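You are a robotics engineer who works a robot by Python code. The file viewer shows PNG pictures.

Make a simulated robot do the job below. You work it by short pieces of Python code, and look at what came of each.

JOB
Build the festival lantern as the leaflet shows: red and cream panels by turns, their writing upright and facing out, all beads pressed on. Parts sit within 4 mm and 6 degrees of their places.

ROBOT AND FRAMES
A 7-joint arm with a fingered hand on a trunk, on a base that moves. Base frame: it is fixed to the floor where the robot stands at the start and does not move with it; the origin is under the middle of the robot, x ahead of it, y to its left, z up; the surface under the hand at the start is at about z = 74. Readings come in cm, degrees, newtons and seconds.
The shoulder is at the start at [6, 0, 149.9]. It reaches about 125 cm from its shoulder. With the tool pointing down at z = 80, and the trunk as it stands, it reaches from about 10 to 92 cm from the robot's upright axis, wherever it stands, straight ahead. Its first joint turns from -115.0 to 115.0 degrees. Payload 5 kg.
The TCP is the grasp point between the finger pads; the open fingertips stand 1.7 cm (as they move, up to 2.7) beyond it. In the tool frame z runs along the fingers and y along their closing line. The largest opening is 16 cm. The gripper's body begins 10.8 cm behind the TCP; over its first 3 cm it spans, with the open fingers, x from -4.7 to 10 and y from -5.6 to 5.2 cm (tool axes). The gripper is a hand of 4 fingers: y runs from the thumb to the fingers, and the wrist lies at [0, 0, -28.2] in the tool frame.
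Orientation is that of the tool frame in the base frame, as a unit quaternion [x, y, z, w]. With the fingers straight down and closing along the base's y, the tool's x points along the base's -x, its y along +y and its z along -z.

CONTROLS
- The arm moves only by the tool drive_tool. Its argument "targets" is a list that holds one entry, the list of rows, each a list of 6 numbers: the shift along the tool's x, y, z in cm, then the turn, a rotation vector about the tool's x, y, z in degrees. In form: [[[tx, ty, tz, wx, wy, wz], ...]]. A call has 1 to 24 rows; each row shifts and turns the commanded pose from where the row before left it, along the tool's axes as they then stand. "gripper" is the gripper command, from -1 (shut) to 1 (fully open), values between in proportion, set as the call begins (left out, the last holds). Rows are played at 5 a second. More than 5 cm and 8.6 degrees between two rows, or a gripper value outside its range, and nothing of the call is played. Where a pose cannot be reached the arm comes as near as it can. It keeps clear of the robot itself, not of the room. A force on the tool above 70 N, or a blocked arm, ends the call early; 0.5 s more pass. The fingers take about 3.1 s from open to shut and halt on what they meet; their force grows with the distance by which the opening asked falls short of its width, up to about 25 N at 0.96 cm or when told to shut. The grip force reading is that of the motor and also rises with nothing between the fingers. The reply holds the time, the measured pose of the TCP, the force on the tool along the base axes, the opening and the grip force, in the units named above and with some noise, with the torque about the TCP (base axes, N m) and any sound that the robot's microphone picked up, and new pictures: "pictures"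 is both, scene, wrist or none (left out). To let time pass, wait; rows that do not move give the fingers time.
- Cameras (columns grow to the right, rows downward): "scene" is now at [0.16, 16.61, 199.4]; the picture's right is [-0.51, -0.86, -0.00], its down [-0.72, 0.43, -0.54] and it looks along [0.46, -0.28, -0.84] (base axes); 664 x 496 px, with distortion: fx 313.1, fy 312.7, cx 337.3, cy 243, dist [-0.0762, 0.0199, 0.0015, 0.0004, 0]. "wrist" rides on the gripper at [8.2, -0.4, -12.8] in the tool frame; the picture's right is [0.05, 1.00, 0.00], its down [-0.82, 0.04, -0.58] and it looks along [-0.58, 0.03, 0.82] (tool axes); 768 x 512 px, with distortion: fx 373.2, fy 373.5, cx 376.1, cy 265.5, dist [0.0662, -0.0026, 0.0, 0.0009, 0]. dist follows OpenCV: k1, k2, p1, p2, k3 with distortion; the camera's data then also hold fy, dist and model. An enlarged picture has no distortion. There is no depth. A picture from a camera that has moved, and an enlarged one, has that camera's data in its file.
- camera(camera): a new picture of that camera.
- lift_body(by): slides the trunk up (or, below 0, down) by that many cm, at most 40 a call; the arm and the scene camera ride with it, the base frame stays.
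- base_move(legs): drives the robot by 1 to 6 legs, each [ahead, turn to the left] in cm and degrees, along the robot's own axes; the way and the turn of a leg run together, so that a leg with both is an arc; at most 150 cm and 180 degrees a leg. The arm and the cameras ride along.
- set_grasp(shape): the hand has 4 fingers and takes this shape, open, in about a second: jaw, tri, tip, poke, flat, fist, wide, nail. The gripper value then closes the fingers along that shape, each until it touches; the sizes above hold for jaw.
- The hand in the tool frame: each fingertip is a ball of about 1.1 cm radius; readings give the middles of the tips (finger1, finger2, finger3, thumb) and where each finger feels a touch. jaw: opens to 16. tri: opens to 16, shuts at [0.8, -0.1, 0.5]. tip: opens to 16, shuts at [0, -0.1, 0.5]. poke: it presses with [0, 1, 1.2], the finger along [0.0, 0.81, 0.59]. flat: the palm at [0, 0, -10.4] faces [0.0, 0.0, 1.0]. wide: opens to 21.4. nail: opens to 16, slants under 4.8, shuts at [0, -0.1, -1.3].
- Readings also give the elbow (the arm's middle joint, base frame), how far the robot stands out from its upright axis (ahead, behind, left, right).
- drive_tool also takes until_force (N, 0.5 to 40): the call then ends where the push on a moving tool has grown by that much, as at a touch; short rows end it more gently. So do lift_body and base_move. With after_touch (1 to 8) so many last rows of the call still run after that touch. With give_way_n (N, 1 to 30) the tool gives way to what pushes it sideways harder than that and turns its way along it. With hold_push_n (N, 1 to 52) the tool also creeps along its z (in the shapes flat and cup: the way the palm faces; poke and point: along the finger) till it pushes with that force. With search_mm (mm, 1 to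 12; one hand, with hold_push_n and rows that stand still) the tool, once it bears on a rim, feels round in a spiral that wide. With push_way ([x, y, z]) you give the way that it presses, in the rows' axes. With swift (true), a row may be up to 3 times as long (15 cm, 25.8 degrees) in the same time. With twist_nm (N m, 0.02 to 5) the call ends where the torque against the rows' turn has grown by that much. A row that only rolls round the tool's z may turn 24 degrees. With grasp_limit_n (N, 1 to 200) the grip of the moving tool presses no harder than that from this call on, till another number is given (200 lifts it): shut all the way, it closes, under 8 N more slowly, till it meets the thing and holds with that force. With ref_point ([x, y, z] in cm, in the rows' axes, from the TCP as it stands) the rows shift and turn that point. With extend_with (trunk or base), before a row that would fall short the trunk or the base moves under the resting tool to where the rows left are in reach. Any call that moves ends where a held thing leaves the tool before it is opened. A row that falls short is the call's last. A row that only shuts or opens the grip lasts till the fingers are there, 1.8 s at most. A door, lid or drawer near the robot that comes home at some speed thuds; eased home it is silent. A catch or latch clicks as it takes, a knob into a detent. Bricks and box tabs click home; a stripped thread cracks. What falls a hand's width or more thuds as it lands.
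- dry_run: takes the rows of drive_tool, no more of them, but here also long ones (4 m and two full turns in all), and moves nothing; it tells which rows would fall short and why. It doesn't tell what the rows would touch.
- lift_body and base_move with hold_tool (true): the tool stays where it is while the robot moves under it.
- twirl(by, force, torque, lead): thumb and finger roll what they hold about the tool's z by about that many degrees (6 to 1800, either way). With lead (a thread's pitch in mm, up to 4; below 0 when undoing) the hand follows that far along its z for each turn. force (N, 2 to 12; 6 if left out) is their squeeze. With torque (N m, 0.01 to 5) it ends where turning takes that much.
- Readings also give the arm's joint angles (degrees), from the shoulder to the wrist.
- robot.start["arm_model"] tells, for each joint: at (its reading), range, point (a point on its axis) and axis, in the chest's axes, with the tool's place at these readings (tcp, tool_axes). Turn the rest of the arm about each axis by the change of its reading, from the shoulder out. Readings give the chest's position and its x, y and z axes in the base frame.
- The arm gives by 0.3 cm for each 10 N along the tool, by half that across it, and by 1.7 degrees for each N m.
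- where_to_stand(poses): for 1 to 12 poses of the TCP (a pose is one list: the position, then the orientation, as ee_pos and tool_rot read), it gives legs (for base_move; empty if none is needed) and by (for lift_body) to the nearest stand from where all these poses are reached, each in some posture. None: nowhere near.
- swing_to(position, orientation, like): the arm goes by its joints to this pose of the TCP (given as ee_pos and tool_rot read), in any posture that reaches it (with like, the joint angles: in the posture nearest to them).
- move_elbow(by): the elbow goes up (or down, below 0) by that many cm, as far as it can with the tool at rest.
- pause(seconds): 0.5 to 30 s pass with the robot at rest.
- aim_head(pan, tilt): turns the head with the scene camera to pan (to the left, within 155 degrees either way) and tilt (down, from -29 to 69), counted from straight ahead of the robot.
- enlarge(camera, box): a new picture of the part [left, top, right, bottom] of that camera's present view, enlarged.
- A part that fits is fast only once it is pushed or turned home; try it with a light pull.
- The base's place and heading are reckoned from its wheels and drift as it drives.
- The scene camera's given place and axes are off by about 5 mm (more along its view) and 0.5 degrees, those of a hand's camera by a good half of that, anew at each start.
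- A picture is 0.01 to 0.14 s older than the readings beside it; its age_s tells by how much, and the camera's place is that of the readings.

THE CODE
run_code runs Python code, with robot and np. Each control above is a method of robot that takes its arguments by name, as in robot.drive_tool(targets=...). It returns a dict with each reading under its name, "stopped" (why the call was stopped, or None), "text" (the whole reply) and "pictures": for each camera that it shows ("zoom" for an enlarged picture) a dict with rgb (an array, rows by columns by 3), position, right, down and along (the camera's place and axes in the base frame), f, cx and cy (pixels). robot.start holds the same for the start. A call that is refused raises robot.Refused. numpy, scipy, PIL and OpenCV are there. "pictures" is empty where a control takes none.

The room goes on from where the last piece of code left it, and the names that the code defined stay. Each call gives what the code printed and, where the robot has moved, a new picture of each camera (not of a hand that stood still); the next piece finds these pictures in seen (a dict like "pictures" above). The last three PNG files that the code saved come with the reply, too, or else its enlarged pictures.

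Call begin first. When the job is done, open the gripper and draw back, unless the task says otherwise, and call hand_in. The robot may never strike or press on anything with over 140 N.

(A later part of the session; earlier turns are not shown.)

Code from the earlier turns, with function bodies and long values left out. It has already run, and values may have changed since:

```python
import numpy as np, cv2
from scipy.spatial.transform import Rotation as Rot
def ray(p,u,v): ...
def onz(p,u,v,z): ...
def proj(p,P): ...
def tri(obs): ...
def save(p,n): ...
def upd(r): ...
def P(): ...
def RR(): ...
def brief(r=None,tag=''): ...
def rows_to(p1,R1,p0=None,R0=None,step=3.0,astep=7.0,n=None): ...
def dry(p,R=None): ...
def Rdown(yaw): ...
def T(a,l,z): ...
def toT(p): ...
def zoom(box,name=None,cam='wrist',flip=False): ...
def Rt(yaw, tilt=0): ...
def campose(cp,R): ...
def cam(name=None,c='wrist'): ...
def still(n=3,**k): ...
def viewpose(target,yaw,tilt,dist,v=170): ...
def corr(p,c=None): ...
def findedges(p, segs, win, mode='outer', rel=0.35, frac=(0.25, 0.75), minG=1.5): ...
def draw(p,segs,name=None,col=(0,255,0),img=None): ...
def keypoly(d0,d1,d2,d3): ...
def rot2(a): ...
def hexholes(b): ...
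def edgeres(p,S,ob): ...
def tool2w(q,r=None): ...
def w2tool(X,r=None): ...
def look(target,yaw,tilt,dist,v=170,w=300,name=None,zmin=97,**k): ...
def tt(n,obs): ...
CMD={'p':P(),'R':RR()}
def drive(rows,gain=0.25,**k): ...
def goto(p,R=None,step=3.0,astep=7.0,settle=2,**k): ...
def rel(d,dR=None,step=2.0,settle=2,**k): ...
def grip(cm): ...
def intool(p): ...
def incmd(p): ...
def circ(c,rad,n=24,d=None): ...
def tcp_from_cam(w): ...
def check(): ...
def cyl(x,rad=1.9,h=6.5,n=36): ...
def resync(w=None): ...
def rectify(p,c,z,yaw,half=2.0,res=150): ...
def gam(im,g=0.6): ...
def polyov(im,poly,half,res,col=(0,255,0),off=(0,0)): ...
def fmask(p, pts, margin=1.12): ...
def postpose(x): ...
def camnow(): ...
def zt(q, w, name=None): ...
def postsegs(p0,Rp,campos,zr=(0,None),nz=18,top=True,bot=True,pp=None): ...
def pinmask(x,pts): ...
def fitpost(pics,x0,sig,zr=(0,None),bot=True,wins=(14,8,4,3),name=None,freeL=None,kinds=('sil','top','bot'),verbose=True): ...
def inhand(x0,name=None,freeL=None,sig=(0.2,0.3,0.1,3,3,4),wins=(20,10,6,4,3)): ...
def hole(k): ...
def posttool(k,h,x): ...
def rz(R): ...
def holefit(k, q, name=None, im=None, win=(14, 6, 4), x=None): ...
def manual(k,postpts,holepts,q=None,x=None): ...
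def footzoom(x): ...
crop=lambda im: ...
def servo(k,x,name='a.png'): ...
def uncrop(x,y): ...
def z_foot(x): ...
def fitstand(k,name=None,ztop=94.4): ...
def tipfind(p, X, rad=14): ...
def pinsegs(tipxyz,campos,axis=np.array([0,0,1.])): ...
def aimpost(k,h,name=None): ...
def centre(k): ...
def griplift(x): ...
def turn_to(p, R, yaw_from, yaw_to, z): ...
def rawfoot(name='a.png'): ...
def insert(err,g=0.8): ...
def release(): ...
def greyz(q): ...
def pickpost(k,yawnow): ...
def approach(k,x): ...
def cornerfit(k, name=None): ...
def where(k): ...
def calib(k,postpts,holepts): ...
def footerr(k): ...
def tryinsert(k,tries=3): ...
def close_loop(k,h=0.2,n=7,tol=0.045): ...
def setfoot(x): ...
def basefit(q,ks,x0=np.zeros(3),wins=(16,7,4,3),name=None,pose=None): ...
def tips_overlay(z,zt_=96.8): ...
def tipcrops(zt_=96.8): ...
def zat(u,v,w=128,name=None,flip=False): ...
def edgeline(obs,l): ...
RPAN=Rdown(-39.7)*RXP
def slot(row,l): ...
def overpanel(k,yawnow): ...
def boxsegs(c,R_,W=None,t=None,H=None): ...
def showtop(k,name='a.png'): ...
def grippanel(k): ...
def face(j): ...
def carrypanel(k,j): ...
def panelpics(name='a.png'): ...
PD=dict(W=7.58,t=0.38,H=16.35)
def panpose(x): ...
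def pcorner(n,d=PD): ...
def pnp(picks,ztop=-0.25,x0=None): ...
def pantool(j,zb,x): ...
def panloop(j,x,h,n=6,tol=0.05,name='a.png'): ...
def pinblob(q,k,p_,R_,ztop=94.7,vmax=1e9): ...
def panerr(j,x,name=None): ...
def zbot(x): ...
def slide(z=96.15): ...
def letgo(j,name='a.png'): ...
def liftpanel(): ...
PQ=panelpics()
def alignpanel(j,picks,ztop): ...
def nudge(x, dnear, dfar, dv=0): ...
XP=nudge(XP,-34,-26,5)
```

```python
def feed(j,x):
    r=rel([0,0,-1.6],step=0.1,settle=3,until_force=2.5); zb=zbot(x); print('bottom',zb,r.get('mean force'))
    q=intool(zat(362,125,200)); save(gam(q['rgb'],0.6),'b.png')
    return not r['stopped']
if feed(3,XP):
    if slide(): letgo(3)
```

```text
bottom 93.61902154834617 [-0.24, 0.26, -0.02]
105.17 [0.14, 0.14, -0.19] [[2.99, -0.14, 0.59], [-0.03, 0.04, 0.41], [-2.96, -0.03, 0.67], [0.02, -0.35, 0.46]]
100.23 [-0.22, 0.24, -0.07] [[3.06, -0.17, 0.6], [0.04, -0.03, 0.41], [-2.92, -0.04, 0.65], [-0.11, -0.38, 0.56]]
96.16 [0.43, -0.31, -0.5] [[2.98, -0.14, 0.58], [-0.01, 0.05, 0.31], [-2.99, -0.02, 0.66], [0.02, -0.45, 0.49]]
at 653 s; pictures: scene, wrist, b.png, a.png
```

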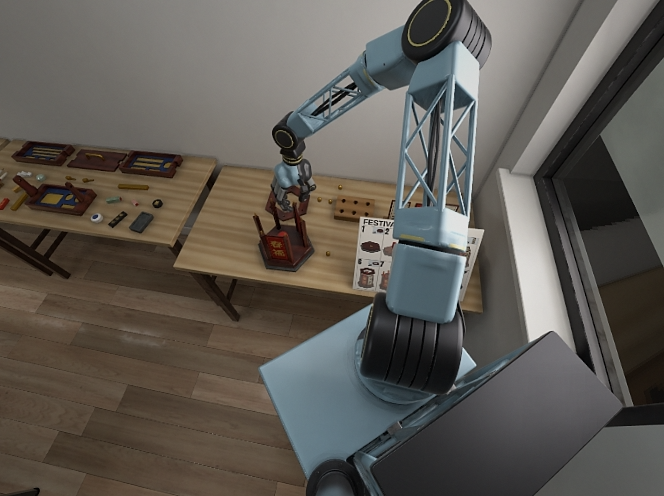

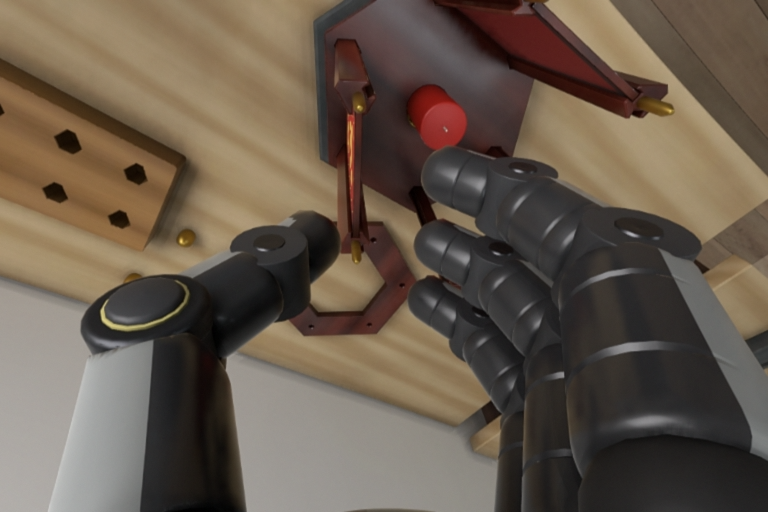

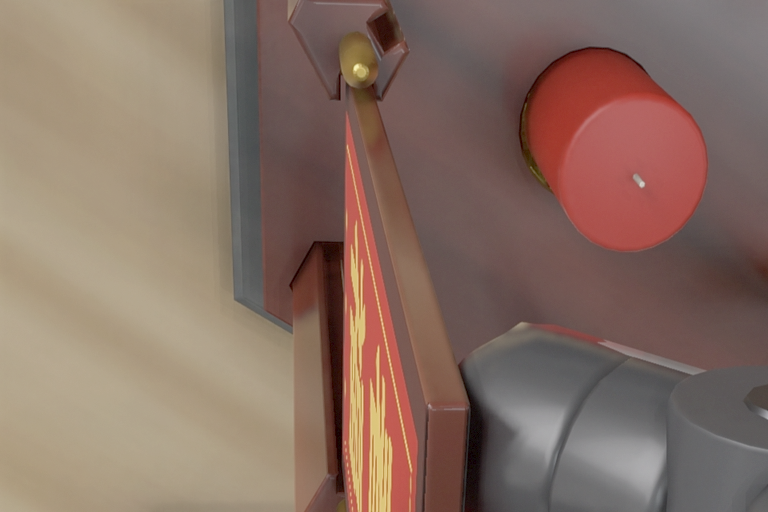

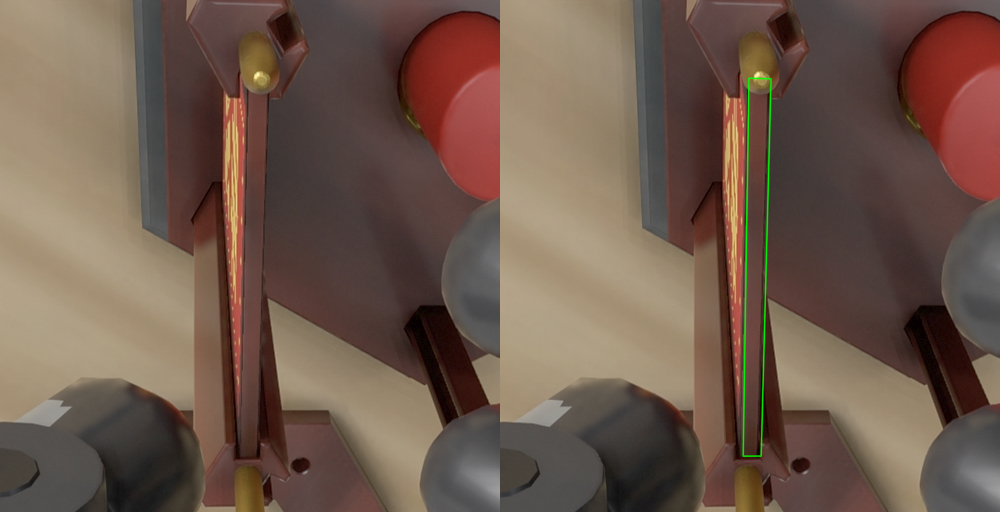

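```python
def fetch(k,j,yawnow):
    goto([*CMD['p'][:2],108],settle=0); turn_to(T(68,27,108),RPAN,yawnow,-39.7,108)
    overpanel(k,-39.7); showtop(k,'b.png')
    grippanel(k); zg=camnow()[1][2]; liftpanel(); carrypanel(k,j); print('ztop',zg-90.9)
    return panelpics(),zg-90.9
PQ,ztop=fetch('BM',5,82.1)
```

```text
cmd [73.41 -9.99 93.63] read [73.34 -9.88 93.73] cam [73.29 -9.86 93.71] rot err cam [ 0.16  0.05 -0.04] F [0.3, 1.4, 0.2] gap 2.99 0.1
[63.8, 56.6, 18.4, 98.4, -34.0, 25.9, 16.3] [ 44.87 -13.75 159.58]
corr [ 0.2   0.06 -0.08]
[[2.92, 0.68, 0.67], [0.05, 0.79, 0.65], [-2.97, 0.84, 0.62], [0.03, -1.42, 0.4]] [[3.06, -0.07, 0.61], [0.01, 0.0, 0.53], [-3.02, 0.03, 0.56], [-0.05, -0.46, 0.44]] [-0.04, 0.06, 0.16] 0.03 15.0
cmd [73.73 -9.99 90.51] read [ 73.79 -10.14  90.61] cam [ 73.68 -10.03  90.56] rot err cam [ 0.06 -0.03 -0.04] F [-0.4, 0.4, -0.1] gap 0.03 15.0
[[3.02, -0.12, 0.63], [-0.02, 0.04, 0.54], [-3.03, 0.03, 0.66], [-0.06, -0.39, 0.51]]
[-2.3, 39.9, 1.0, 90.8, -2.7, 53.6, 162.8] [[3.06, 0.69, 0.63], [-0.01, 0.91, 0.58], [-3.04, 0.8, 0.65], [0.03, -1.42, 0.4]] [[2.98, -0.11, 0.5], [-0.06, -0.08, 0.46], [-3.04, -0.01, 0.53], [-0.02, -0.44, 0.39]]
ztop -0.3355501223650492
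at 698 s; pictures: scene, wrist, b.png, a.png
```

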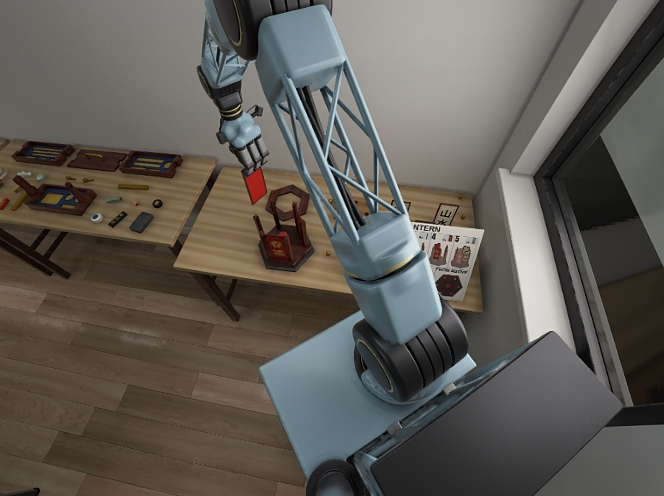

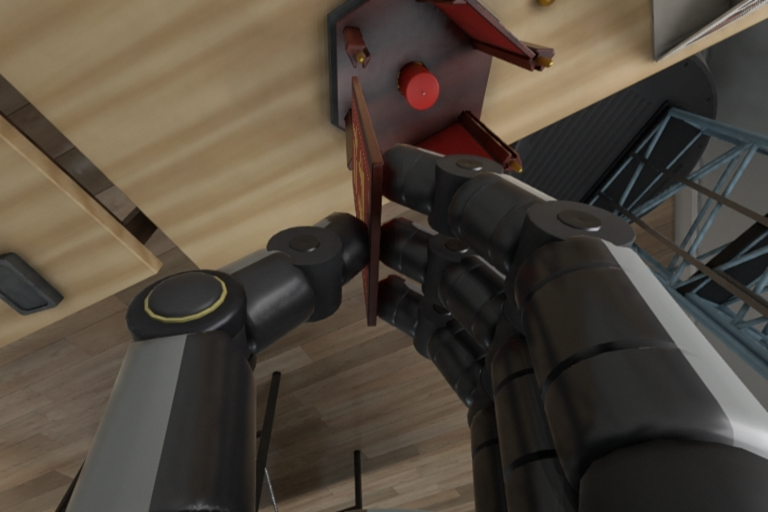

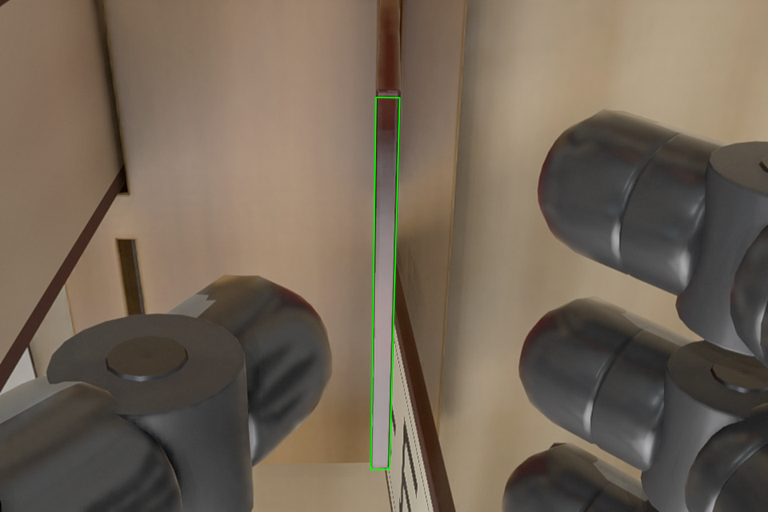

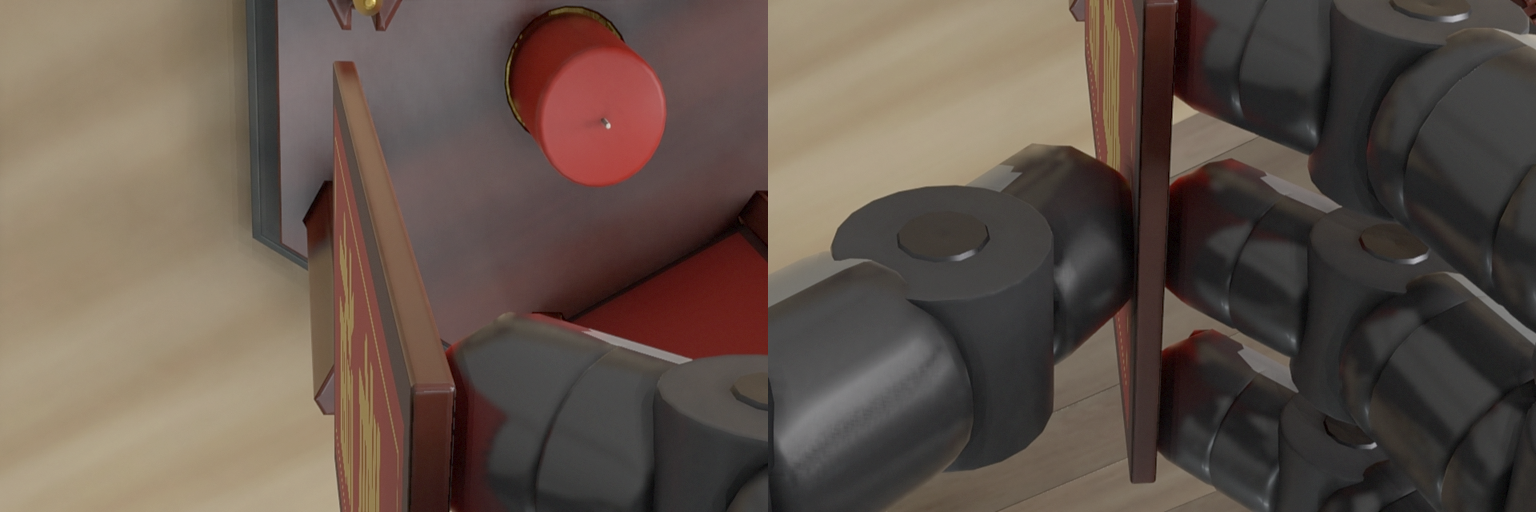

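```python
XP,e=alignpanel(5,[(333,61),(353,62),(333,453),(412,387),(454,388),(363,481),(388,482)],ztop)
```

```text
[ 0.03 -0.12 -0.36  0.91 -0.07 -0.53] maxres 4.2
pin [0.01 0.04] (0.95, 0.72, 0.7) err (along,across,up) [-0.    0.08  2.72] rot [ 0.2  -0.09  0.14]
pin [0.01 0.04] (0.95, 0.82, 0.7) err (along,across,up) [-0.    0.08  2.72] rot [ 0.2  -0.09  0.14]
pin [0.01 0.03] (0.96, 0.81, 0.6) err (along,across,up) [-0.01  0.08  2.72] rot [ 0.19 -0.1   0.14]
pin [0.12 0.14] (0.93, 0.92, 0.9) err (along,across,up) [-0.04  0.02  2.77] rot [ 0.15 -0.08  0.11]
pin [0.12 0.14] (0.94, 0.92, 0.7) err (along,across,up) [-0.04  0.02  2.77] rot [ 0.15 -0.08  0.11]
pin [0.08 0.12] (0.94, 1.0, 0.8) err (along,across,up) [-0.07 -0.    0.36] rot [ 0.12 -0.17  0.04]
pin [0.08 0.13] (0.93, 0.73, 0.9) err (along,across,up) [-0.06  0.    0.36] rot [ 0.12 -0.18  0.04]
pin [0.06 0.25] (0.82, 1.56, 0.3) err (along,across,up) [ 0.09 -0.01  0.37] rot [ 0.17 -0.12  0.24]
pin [0.01 0.1 ] (0.92, 0.98, 0.5) err (along,across,up) [-0.01  0.05  0.34] rot [ 0.15 -0.12  0.07]
at 707 s; pictures: scene, wrist, a.png
```

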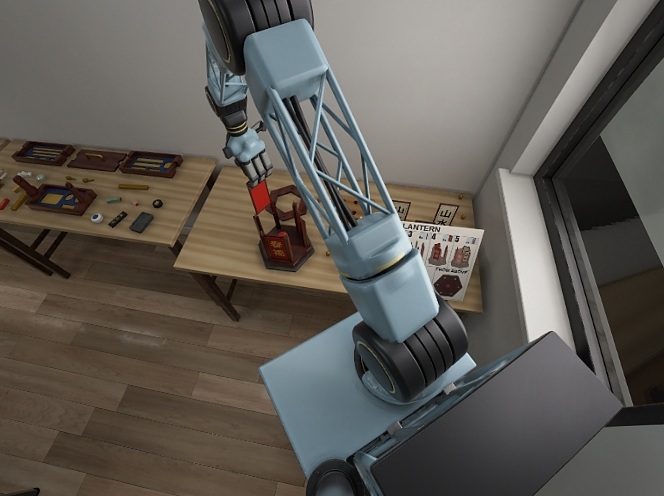

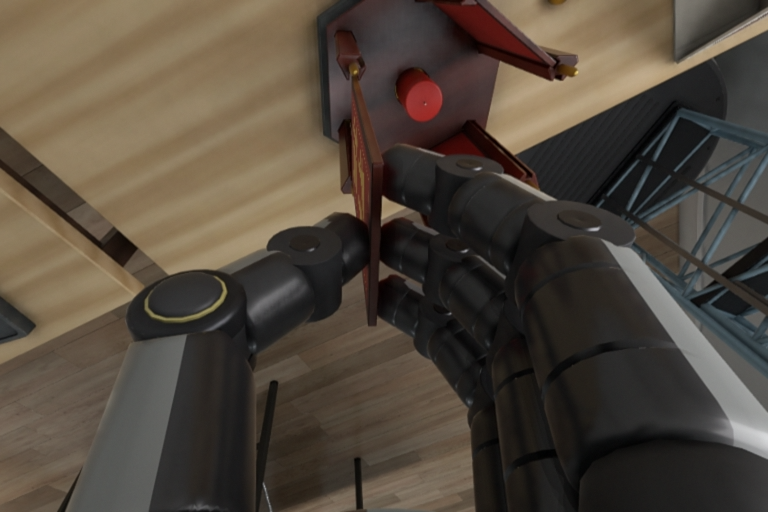

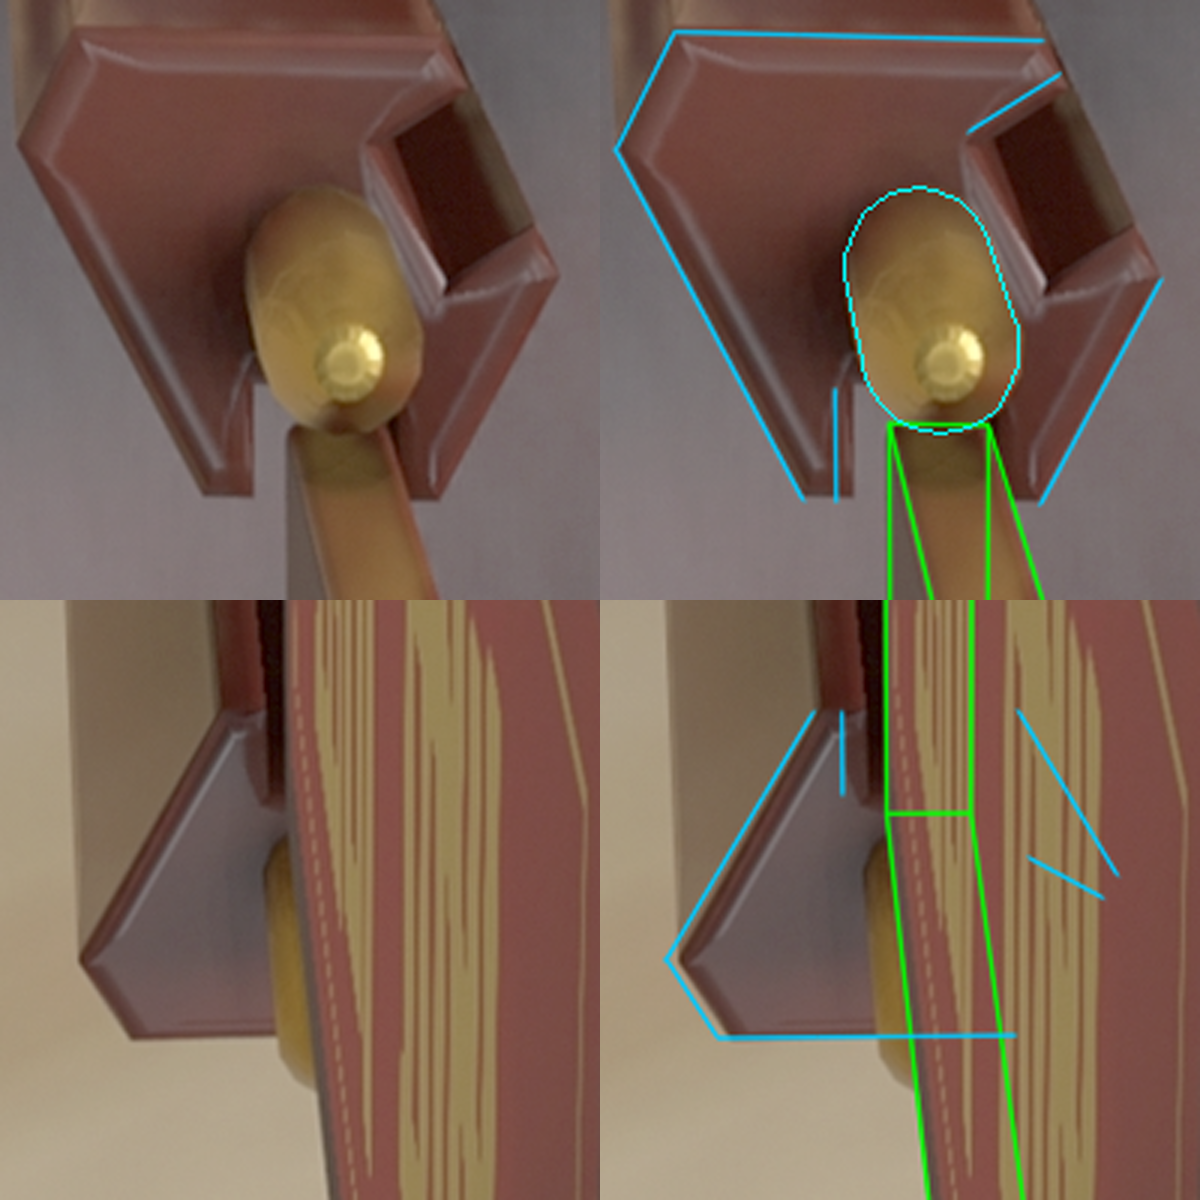

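```python
if feed(5,XP):
    if slide():
        letgo(5,'c.png')
        PQ,ztop=fetch('FM',0,-157.9)
```

```text
bottom 93.33865749370027 [-0.11, 0.0, -0.37]
105.1 [-0.33, -0.14, 0.23] [[3.02, -0.08, 0.45], [0.0, 0.04, 0.53], [-3.14, -0.04, 0.43], [-0.02, -0.44, 0.43]]
100.07 [0.0, 0.18, -0.02] [[3.05, -0.14, 0.47], [-0.05, -0.03, 0.5], [-3.08, -0.01, 0.48], [-0.01, -0.34, 0.35]]
96.26 [-0.09, 0.12, 0.02] [[3.08, -0.19, 0.48], [-0.02, 0.01, 0.52], [-3.12, 0.01, 0.46], [-0.02, -0.4, 0.42]]
cmd [64.93 -9.91 93.64] read [ 65.05 -10.02  93.75] cam [64.76 -9.9  93.75] rot err cam [ 0.09  0.03 -0.09] F [-0.3, -0.5, 0.0] gap 2.97 0.0
[62.9, 51.3, 13.4, 111.6, -35.4, 16.2, 18.9] [ 43.29 -12.31 163.7 ]
corr [ 0.36  0.02 -0.09]
[[3.0, 0.71, 0.61], [-0.01, 0.85, 0.6], [-2.96, 1.02, 0.7], [-0.02, -1.27, 0.25]] [[2.94, -0.08, 0.58], [0.03, 0.01, 0.58], [-3.12, 0.11, 0.58], [0.01, -0.45, 0.42]] [-0.16, -0.07, 0.06] 0.1 15.1
cmd [65.3  -9.87 90.5 ] read [65.28 -9.74 90.59] cam [65.22 -9.83 90.48] rot err cam [-0.1  -0.07 -0.2 ] F [0.0, -0.9, -0.2] gap 0.1 15.1
[[2.98, -0.04, 0.43], [-0.03, -0.04, 0.57], [-3.15, 0.18, 0.52], [0.02, -0.43, 0.41]]
[1.9, 34.1, 13.4, 103.3, -16.6, 45.8, 119.0] [[3.0, 0.71, 0.61], [-0.01, 0.85, 0.6], [-3.06, 1.06, 0.59], [-0.02, -1.27, 0.25]] [[3.02, -0.08, 0.44], [-0.04, 0.01, 0.52], [-3.08, 0.14, 0.48], [-0.02, -0.39, 0.42]]
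ztop -0.42413709134432054
at 773 s; pictures: scene, wrist, c.png, b.png, a.png
```

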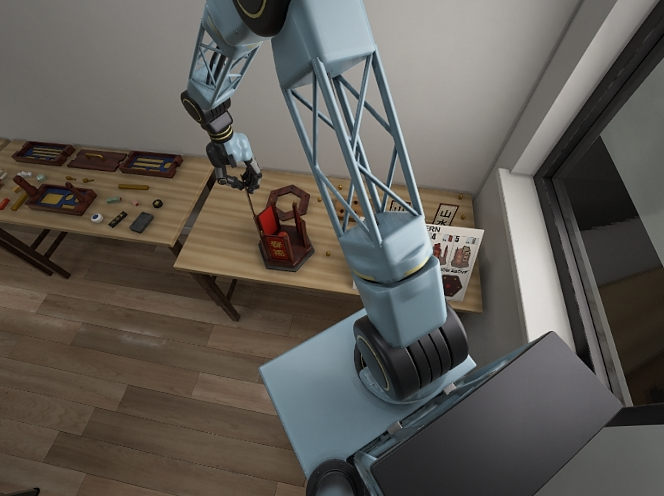

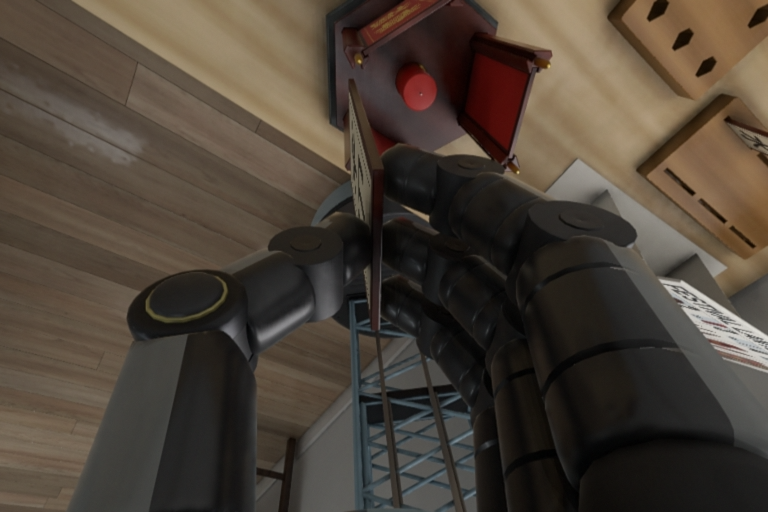

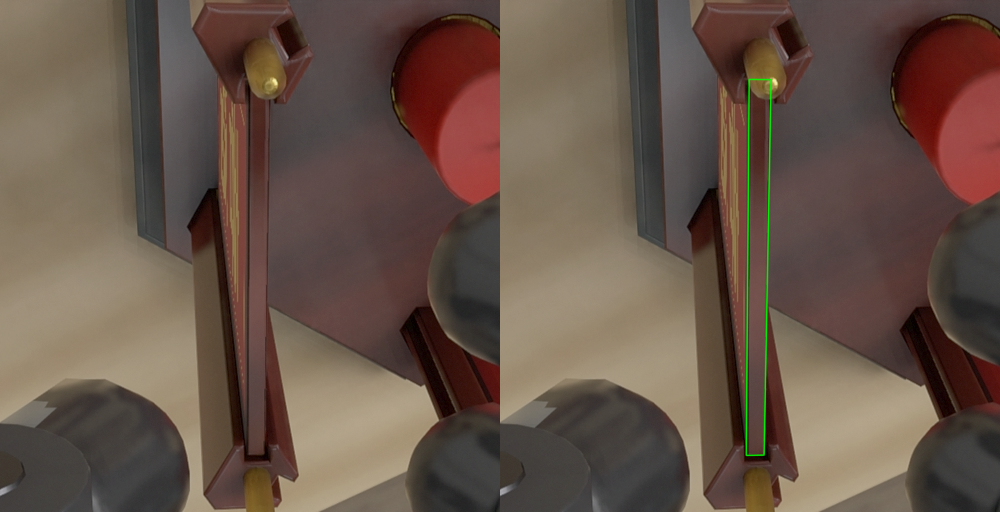

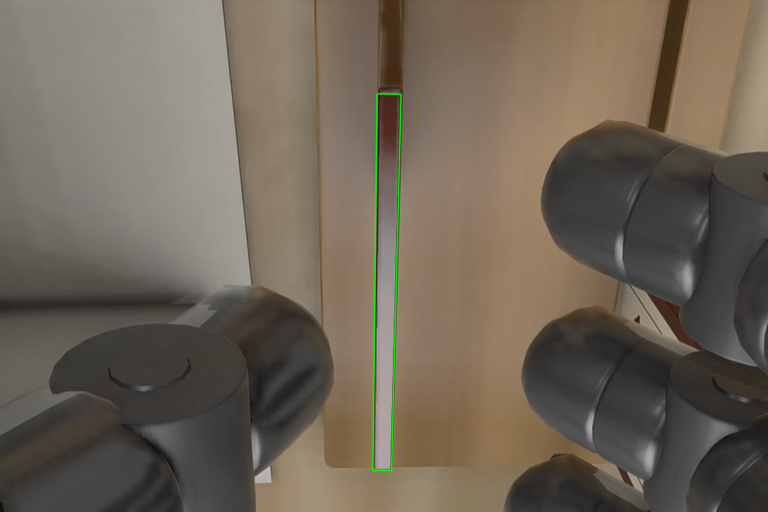

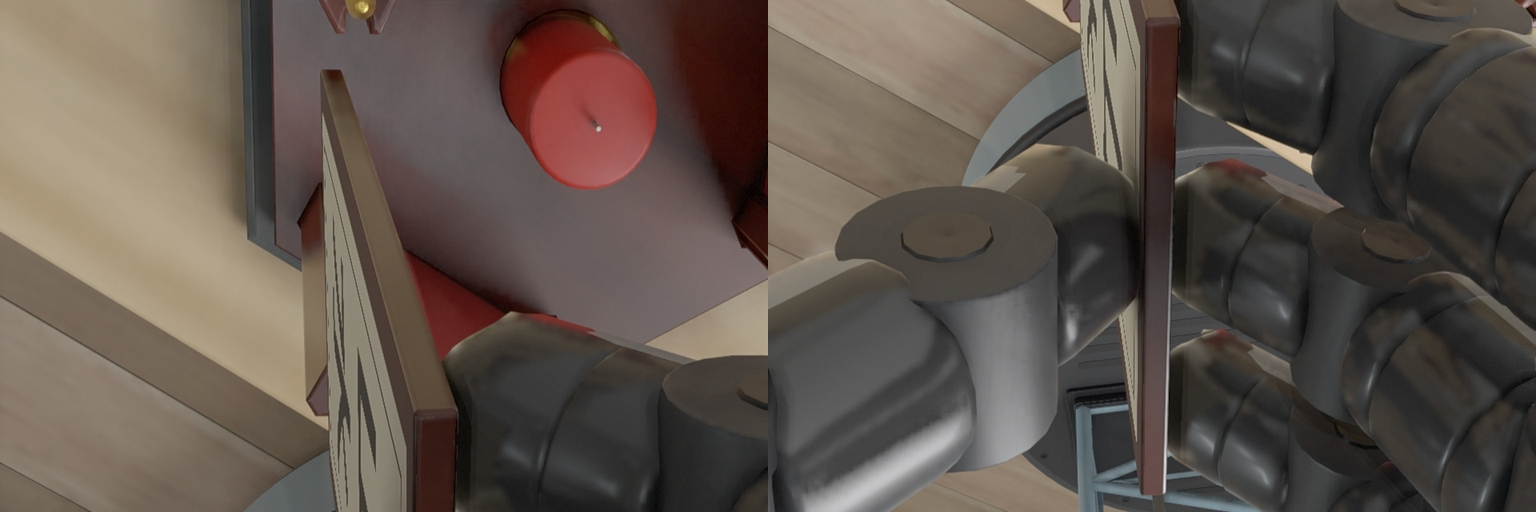

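```python
XP,e=alignpanel(0,[(320,69),(341,70),(329,462),(414,410),(458,411),(372,494),(397,495)],ztop)
```

```text
[-0.11 -0.03 -0.5   1.74  0.12 -1.42] maxres 3.3
pin [-0.21  0.07] (0.99, 0.62, 0.5) err (along,across,up) [ 0.05 -0.21  2.85] rot [ 0.1  -0.03 -0.13]
pin [-0.21  0.07] (0.99, 0.69, 0.5) err (along,across,up) [ 0.05 -0.22  2.85] rot [ 0.1  -0.03 -0.13]
pin [-0.03  0.11] (0.99, 0.65, 0.5) err (along,across,up) [ 0.02 -0.13  2.83] rot [ 0.17 -0.04 -0.08]
pin [-0.15 -0.03] (1.0, 0.45, 0.3) err (along,across,up) [-0.02 -0.02  2.87] rot [ 0.21 -0.06 -0.15]
pin [-0.15 -0.03] (1.0, 0.55, 0.3) err (along,across,up) [-0.02 -0.02  2.87] rot [ 0.21 -0.06 -0.15]
pin [-0.02 -0.03] (0.9, 0.61, 0.0) err (along,across,up) [ 0.03 -0.    0.17] rot [ 0.1   0.03 -0.11]
at 780 s; pictures: scene, wrist, a.png
```

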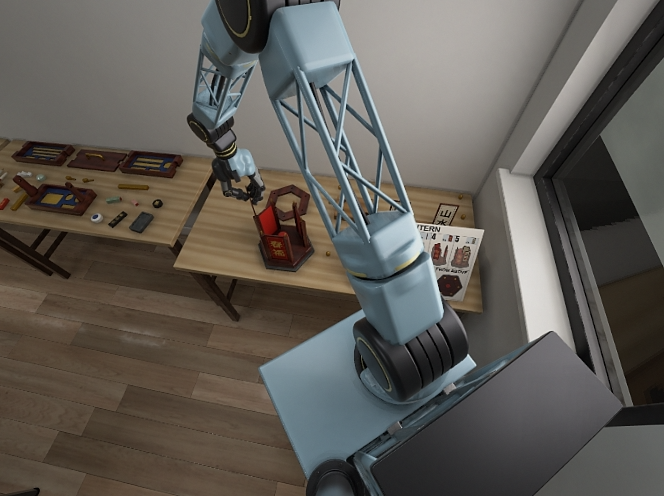

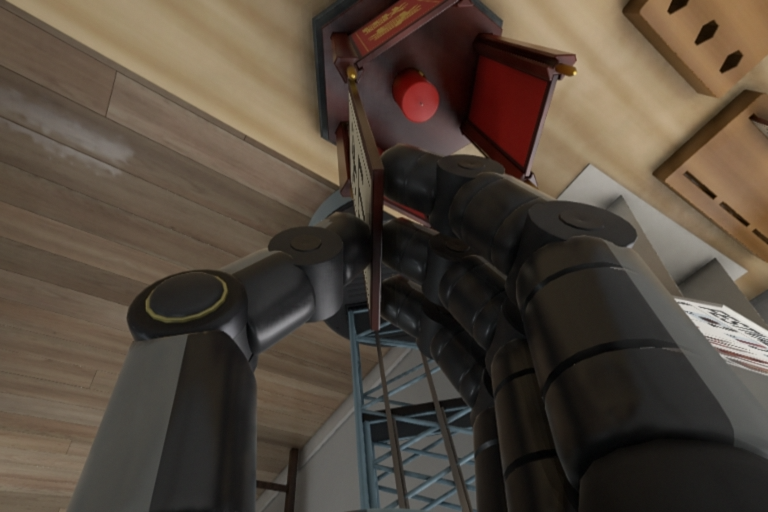

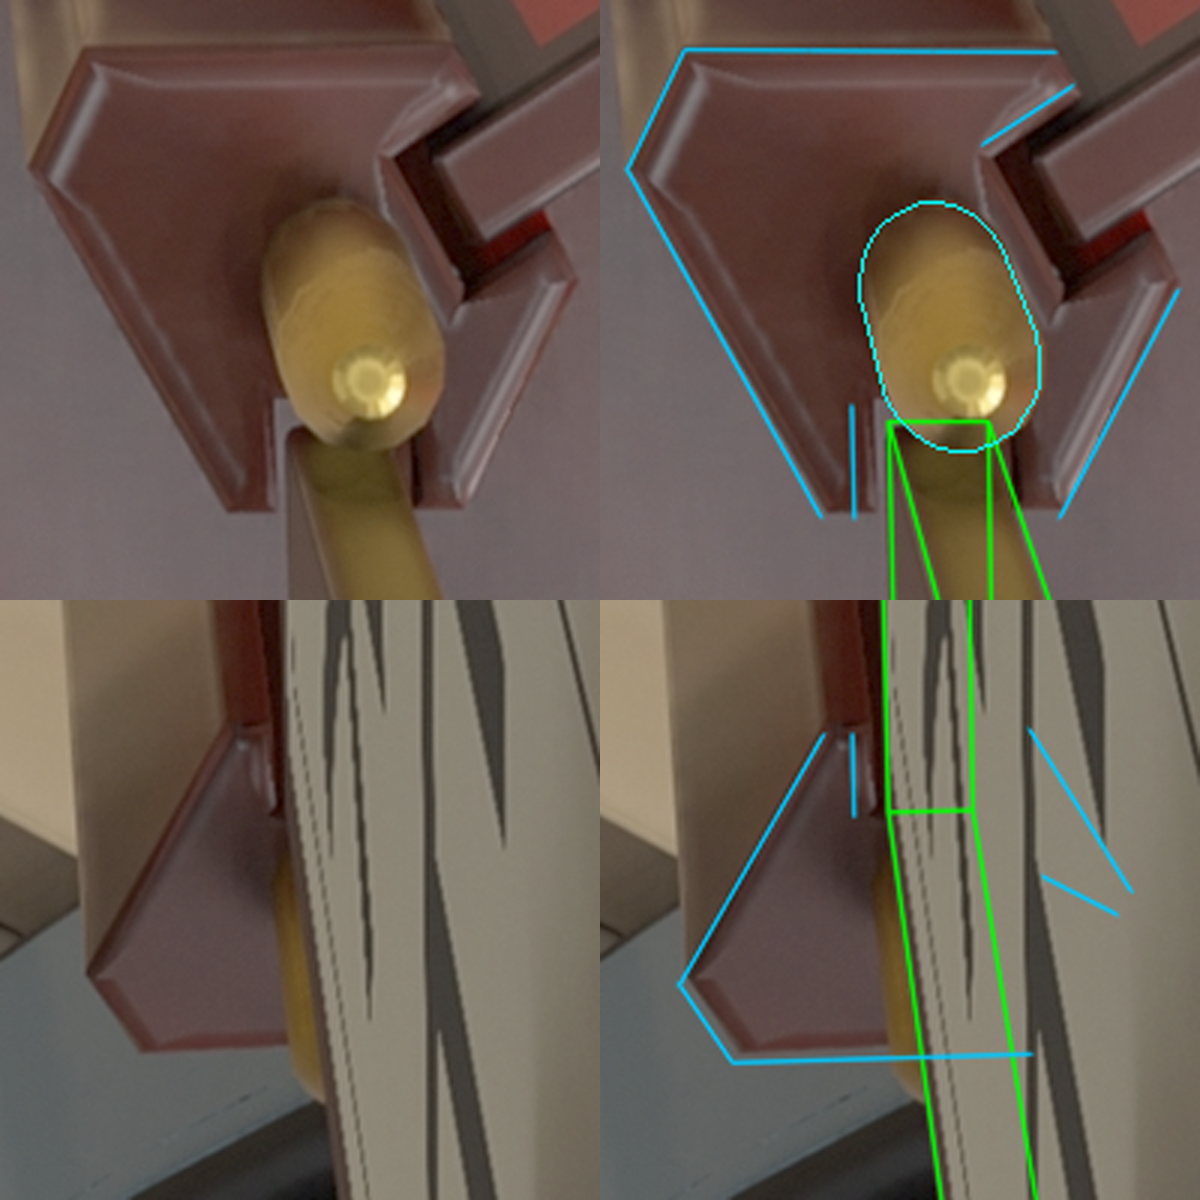

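```python
if feed(0,XP):
    if slide():
        letgo(0,'c.png')
        PQ,ztop=fetch('BL',2,-97.9)
```

```text
bottom 93.34645654272617 [0.11, -0.03, -0.04]
104.89 [0.11, 0.05, -0.21] [[3.0, -0.11, 0.44], [0.01, -0.03, 0.48], [-3.06, 0.08, 0.44], [0.05, -0.46, 0.41]]
100.04 [-0.22, 0.11, -0.45] [[3.02, -0.17, 0.46], [-0.01, -0.01, 0.48], [-3.1, 0.05, 0.46], [0.04, -0.39, 0.53]]
96.26 [-0.22, 0.02, -0.18] [[3.04, 0.02, 0.48], [-0.01, 0.0, 0.57], [-3.08, 0.12, 0.52], [0.0, -0.44, 0.5]]
cmd [73.63 -0.54 93.64] read [73.68 -0.59 93.77] cam [73.52 -0.53 93.73] rot err cam [-0.07 -0.16 -0.12] F [0.0, 0.4, -0.8] gap 3.07 0.0
[58.3, 56.6, 21.4, 100.3, -42.0, 26.2, 31.1] [ 46.65  -9.53 159.83]
corr [ 0.25 -0.08 -0.11]
[[2.96, 0.6, 0.67], [-0.04, 0.75, 0.6], [-3.02, 0.96, 0.65], [0.08, -1.37, 0.3]] [[3.02, -0.08, 0.55], [0.02, -0.03, 0.44], [-3.13, 0.0, 0.55], [-0.06, -0.36, 0.32]] [-0.17, 0.23, 0.07] 0.13 15.3
cmd [73.96 -0.59 90.47] read [73.98 -0.74 90.55] cam [73.89 -0.44 90.48] rot err cam [-0.13 -0.21 -0.11] F [0.5, 0.8, 0.1] gap 0.13 15.3
[[3.06, -0.08, 0.51], [0.06, 0.01, 0.41], [-3.1, 0.06, 0.51], [0.02, -0.34, 0.49]]
[45.7, 35.6, 52.6, 119.4, -42.0, 40.6, 11.1] [[2.96, 0.6, 0.67], [-0.04, 0.75, 0.6], [-3.02, 0.96, 0.65], [-0.01, -1.38, 0.39]] [[3.03, -0.11, 0.51], [0.02, 0.01, 0.57], [-3.07, 0.14, 0.55], [0.01, -0.33, 0.56]]
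ztop -0.42368411098235015
at 839 s; pictures: scene, wrist, c.png, b.png, a.png
```

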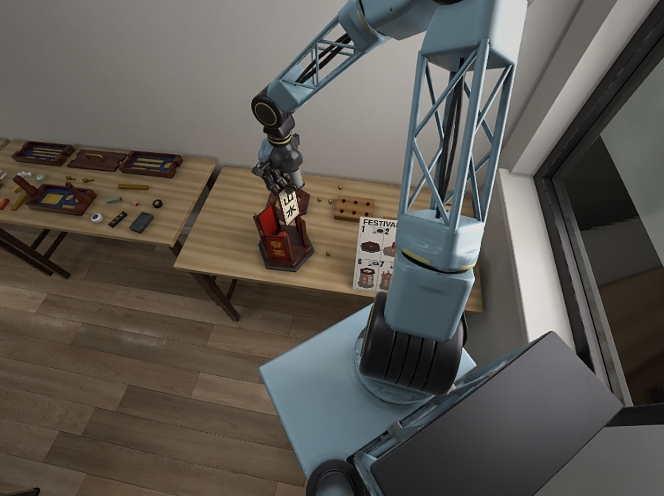

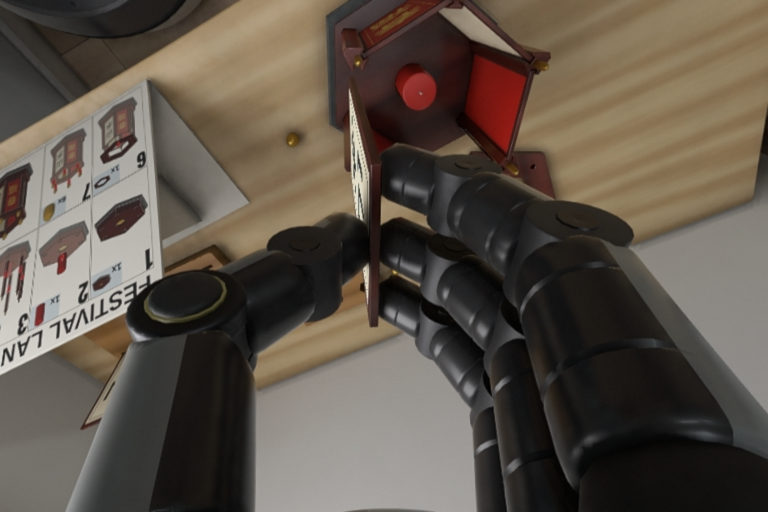

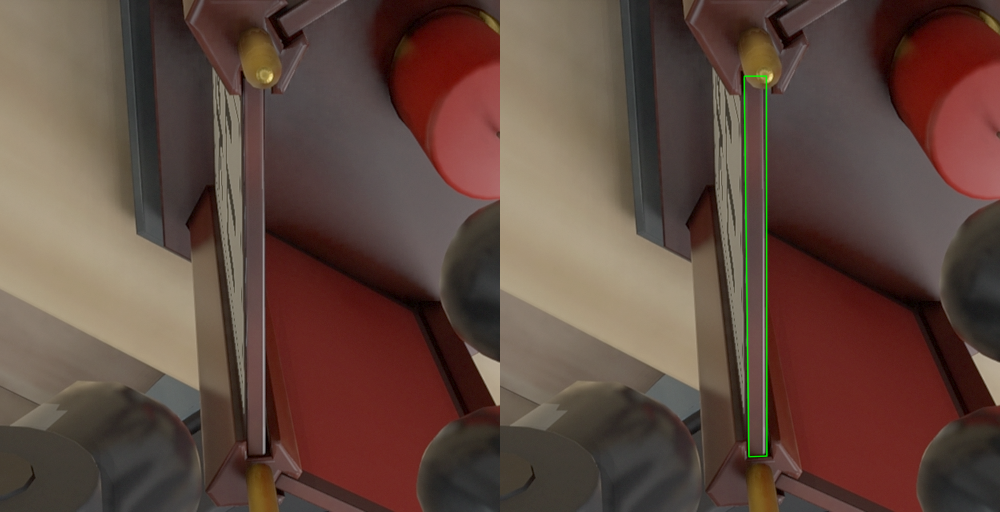

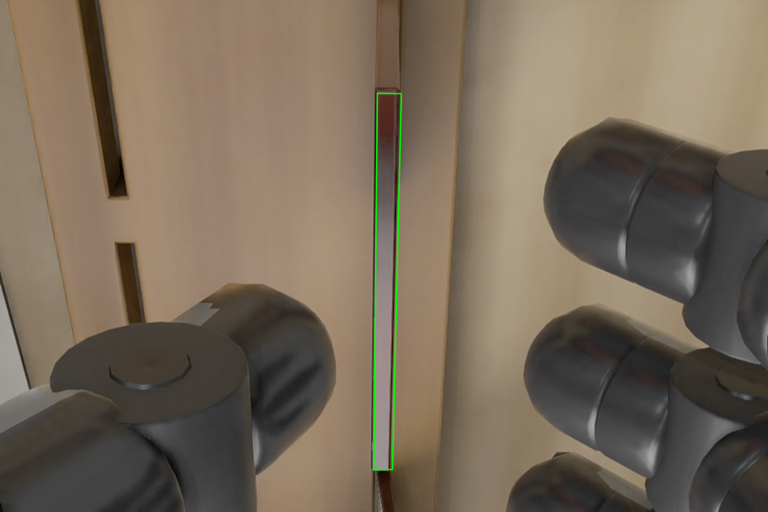

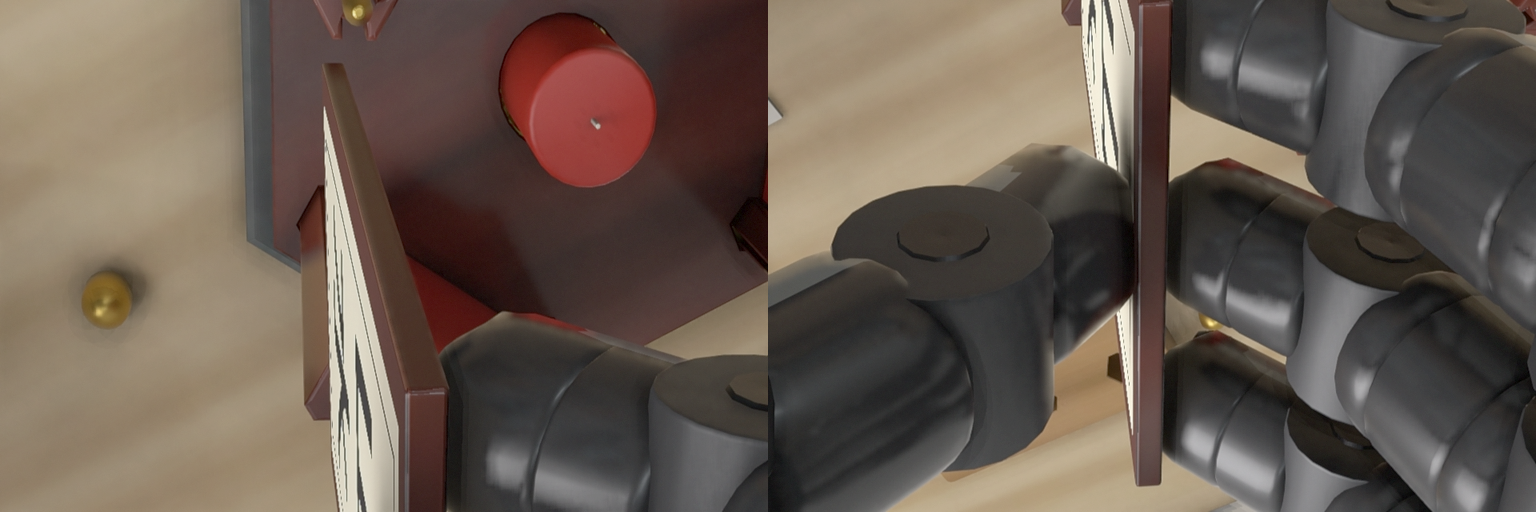

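```python
XP,e=alignpanel(2,[(322,63),(343,64),(329,456),(405,390),(448,391),(369,485),(394,486)],ztop)
```

```text
[ 0.04 -0.11 -0.45  1.39 -0.07 -1.59] maxres 4.2
pin [ 0.04 -0.14] (0.9, 1.7, 1.9) err (along,across,up) [ 0.26 -0.03  2.81] rot [ 0.08  0.06 -0.21]
pin [ 0.03 -0.14] (0.9, 1.59, 1.8) err (along,across,up) [ 0.25 -0.03  2.81] rot [ 0.08  0.06 -0.21]
pin [ 0.06 -0.11] (0.9, 1.5, 1.7) err (along,across,up) [0.03 0.   2.84] rot [ 0.05  0.16 -0.2 ]
pin [ 0.06 -0.11] (0.9, 1.83, 1.7) err (along,across,up) [0.03 0.   2.84] rot [ 0.05  0.16 -0.2 ]
pin [ 0.12 -0.12] (0.76, 0.97, -0.5) err (along,across,up) [ 0.16 -0.03  0.33] rot [ 0.16 -0.01 -0.18]
pin [ 0.1  -0.05] (0.84, 1.47, 0.5) err (along,across,up) [0.04 0.05 0.23] rot [ 0.05  0.14 -0.18]
pin [ 0.04 -0.  ] (0.92, 3.33, 1.5) err (along,across,up) [-0.03 -0.    0.3 ] rot [ 0.03  0.13 -0.21]
at 846 s; pictures: scene, wrist, a.png
```

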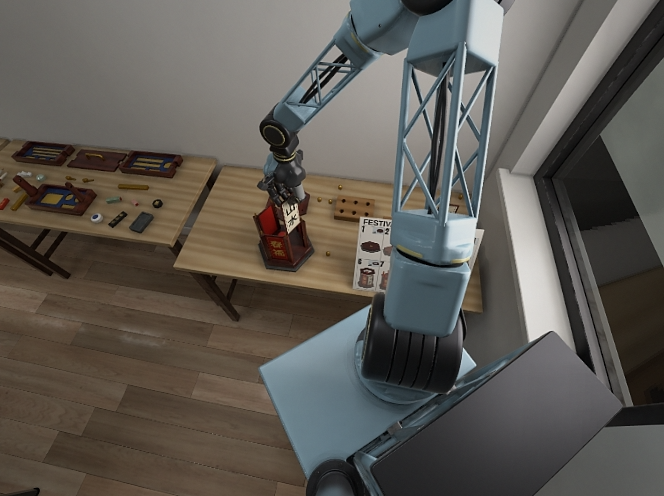

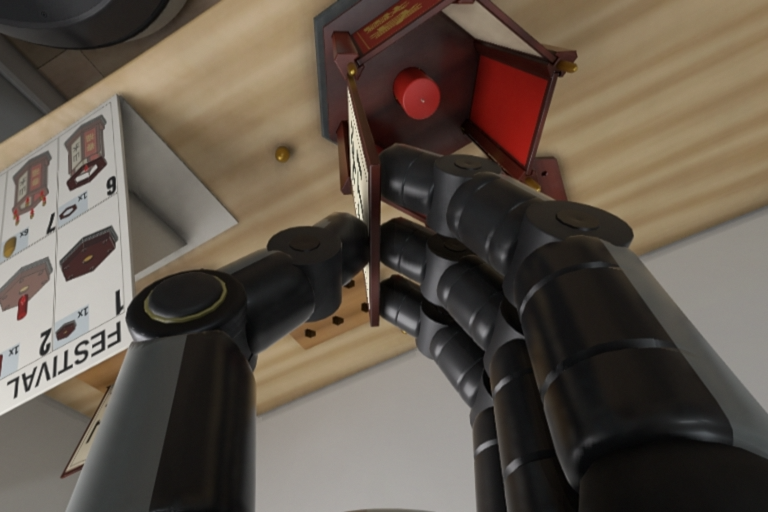

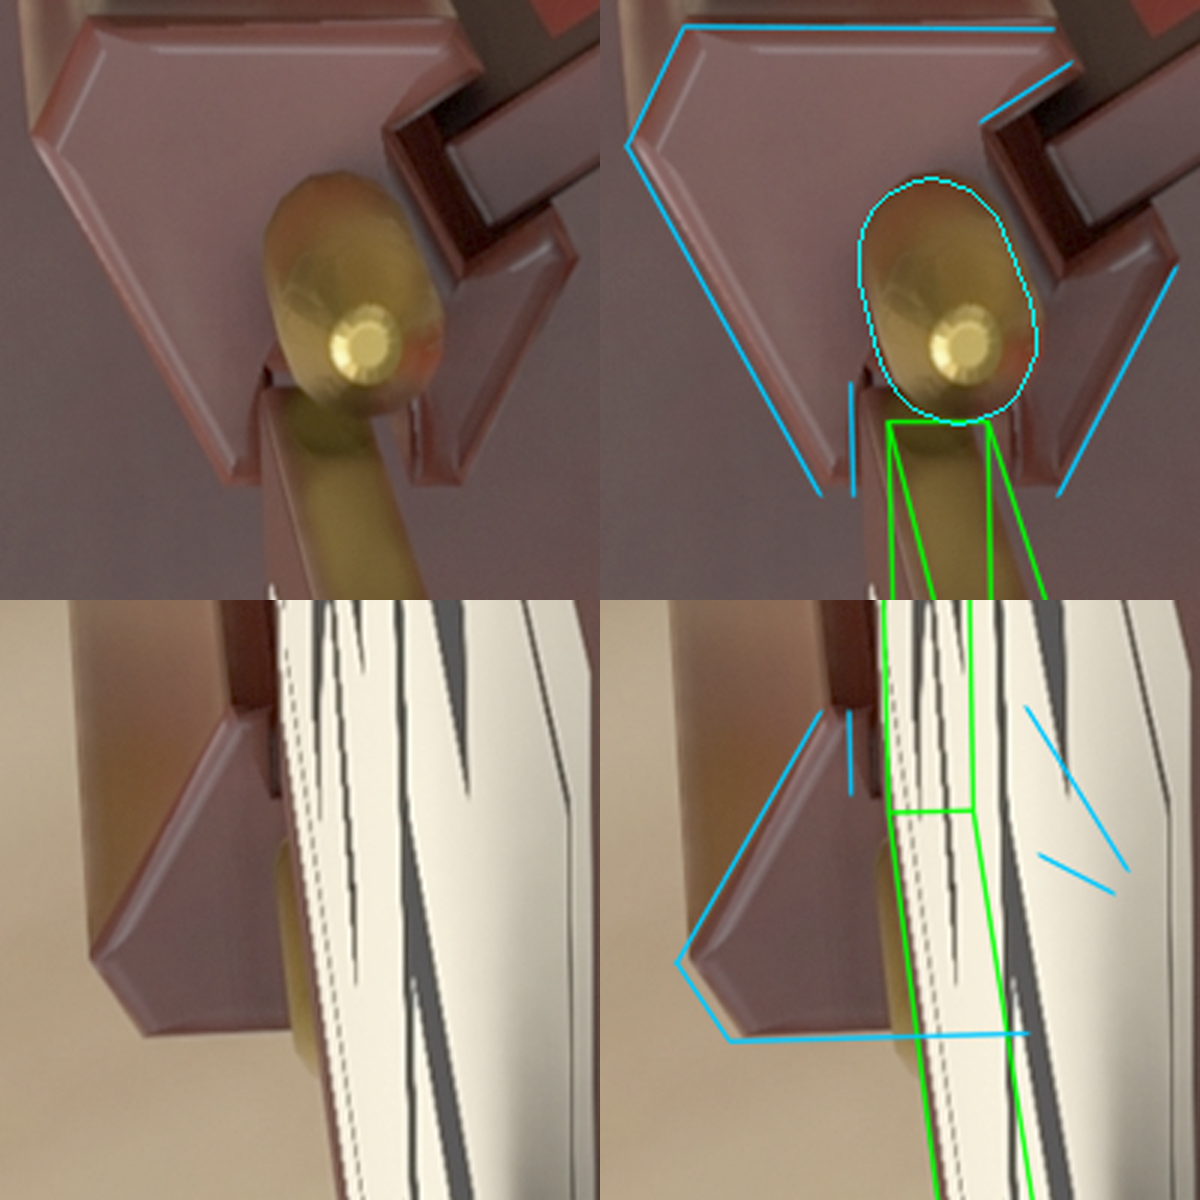

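```python
XP=nudge(XP,-30,-18,-29); e=panloop(2,XP,0.35)
```

```text
pin [ 0.06 -0.01] (0.81, 1.25, 0.2) err (along,across,up) [ 0.09 -0.12  0.3 ] rot [ 0.38  0.52 -0.62]
pin [-0.09 -0.1 ] (0.88, 1.57, 1.0) err (along,across,up) [-0.02 -0.03  0.14] rot [ 0.45  0.51 -0.65]
pin [ 0.06 -0.25] (0.91, 1.14, 1.6) err (along,across,up) [-0.11  0.05  0.44] rot [ 0.44  0.43 -0.69]
pin [ 0.08 -0.21] (0.9, 1.64, 1.1) err (along,across,up) [ 0.02 -0.04  0.62] rot [ 0.48  0.49 -0.55]
pin [ 0.11 -0.07] (0.87, 2.34, 1.3) err (along,across,up) [-0.    0.    0.26] rot [ 0.42  0.44 -0.65]
at 850 s; pictures: scene, wrist, a.png
```

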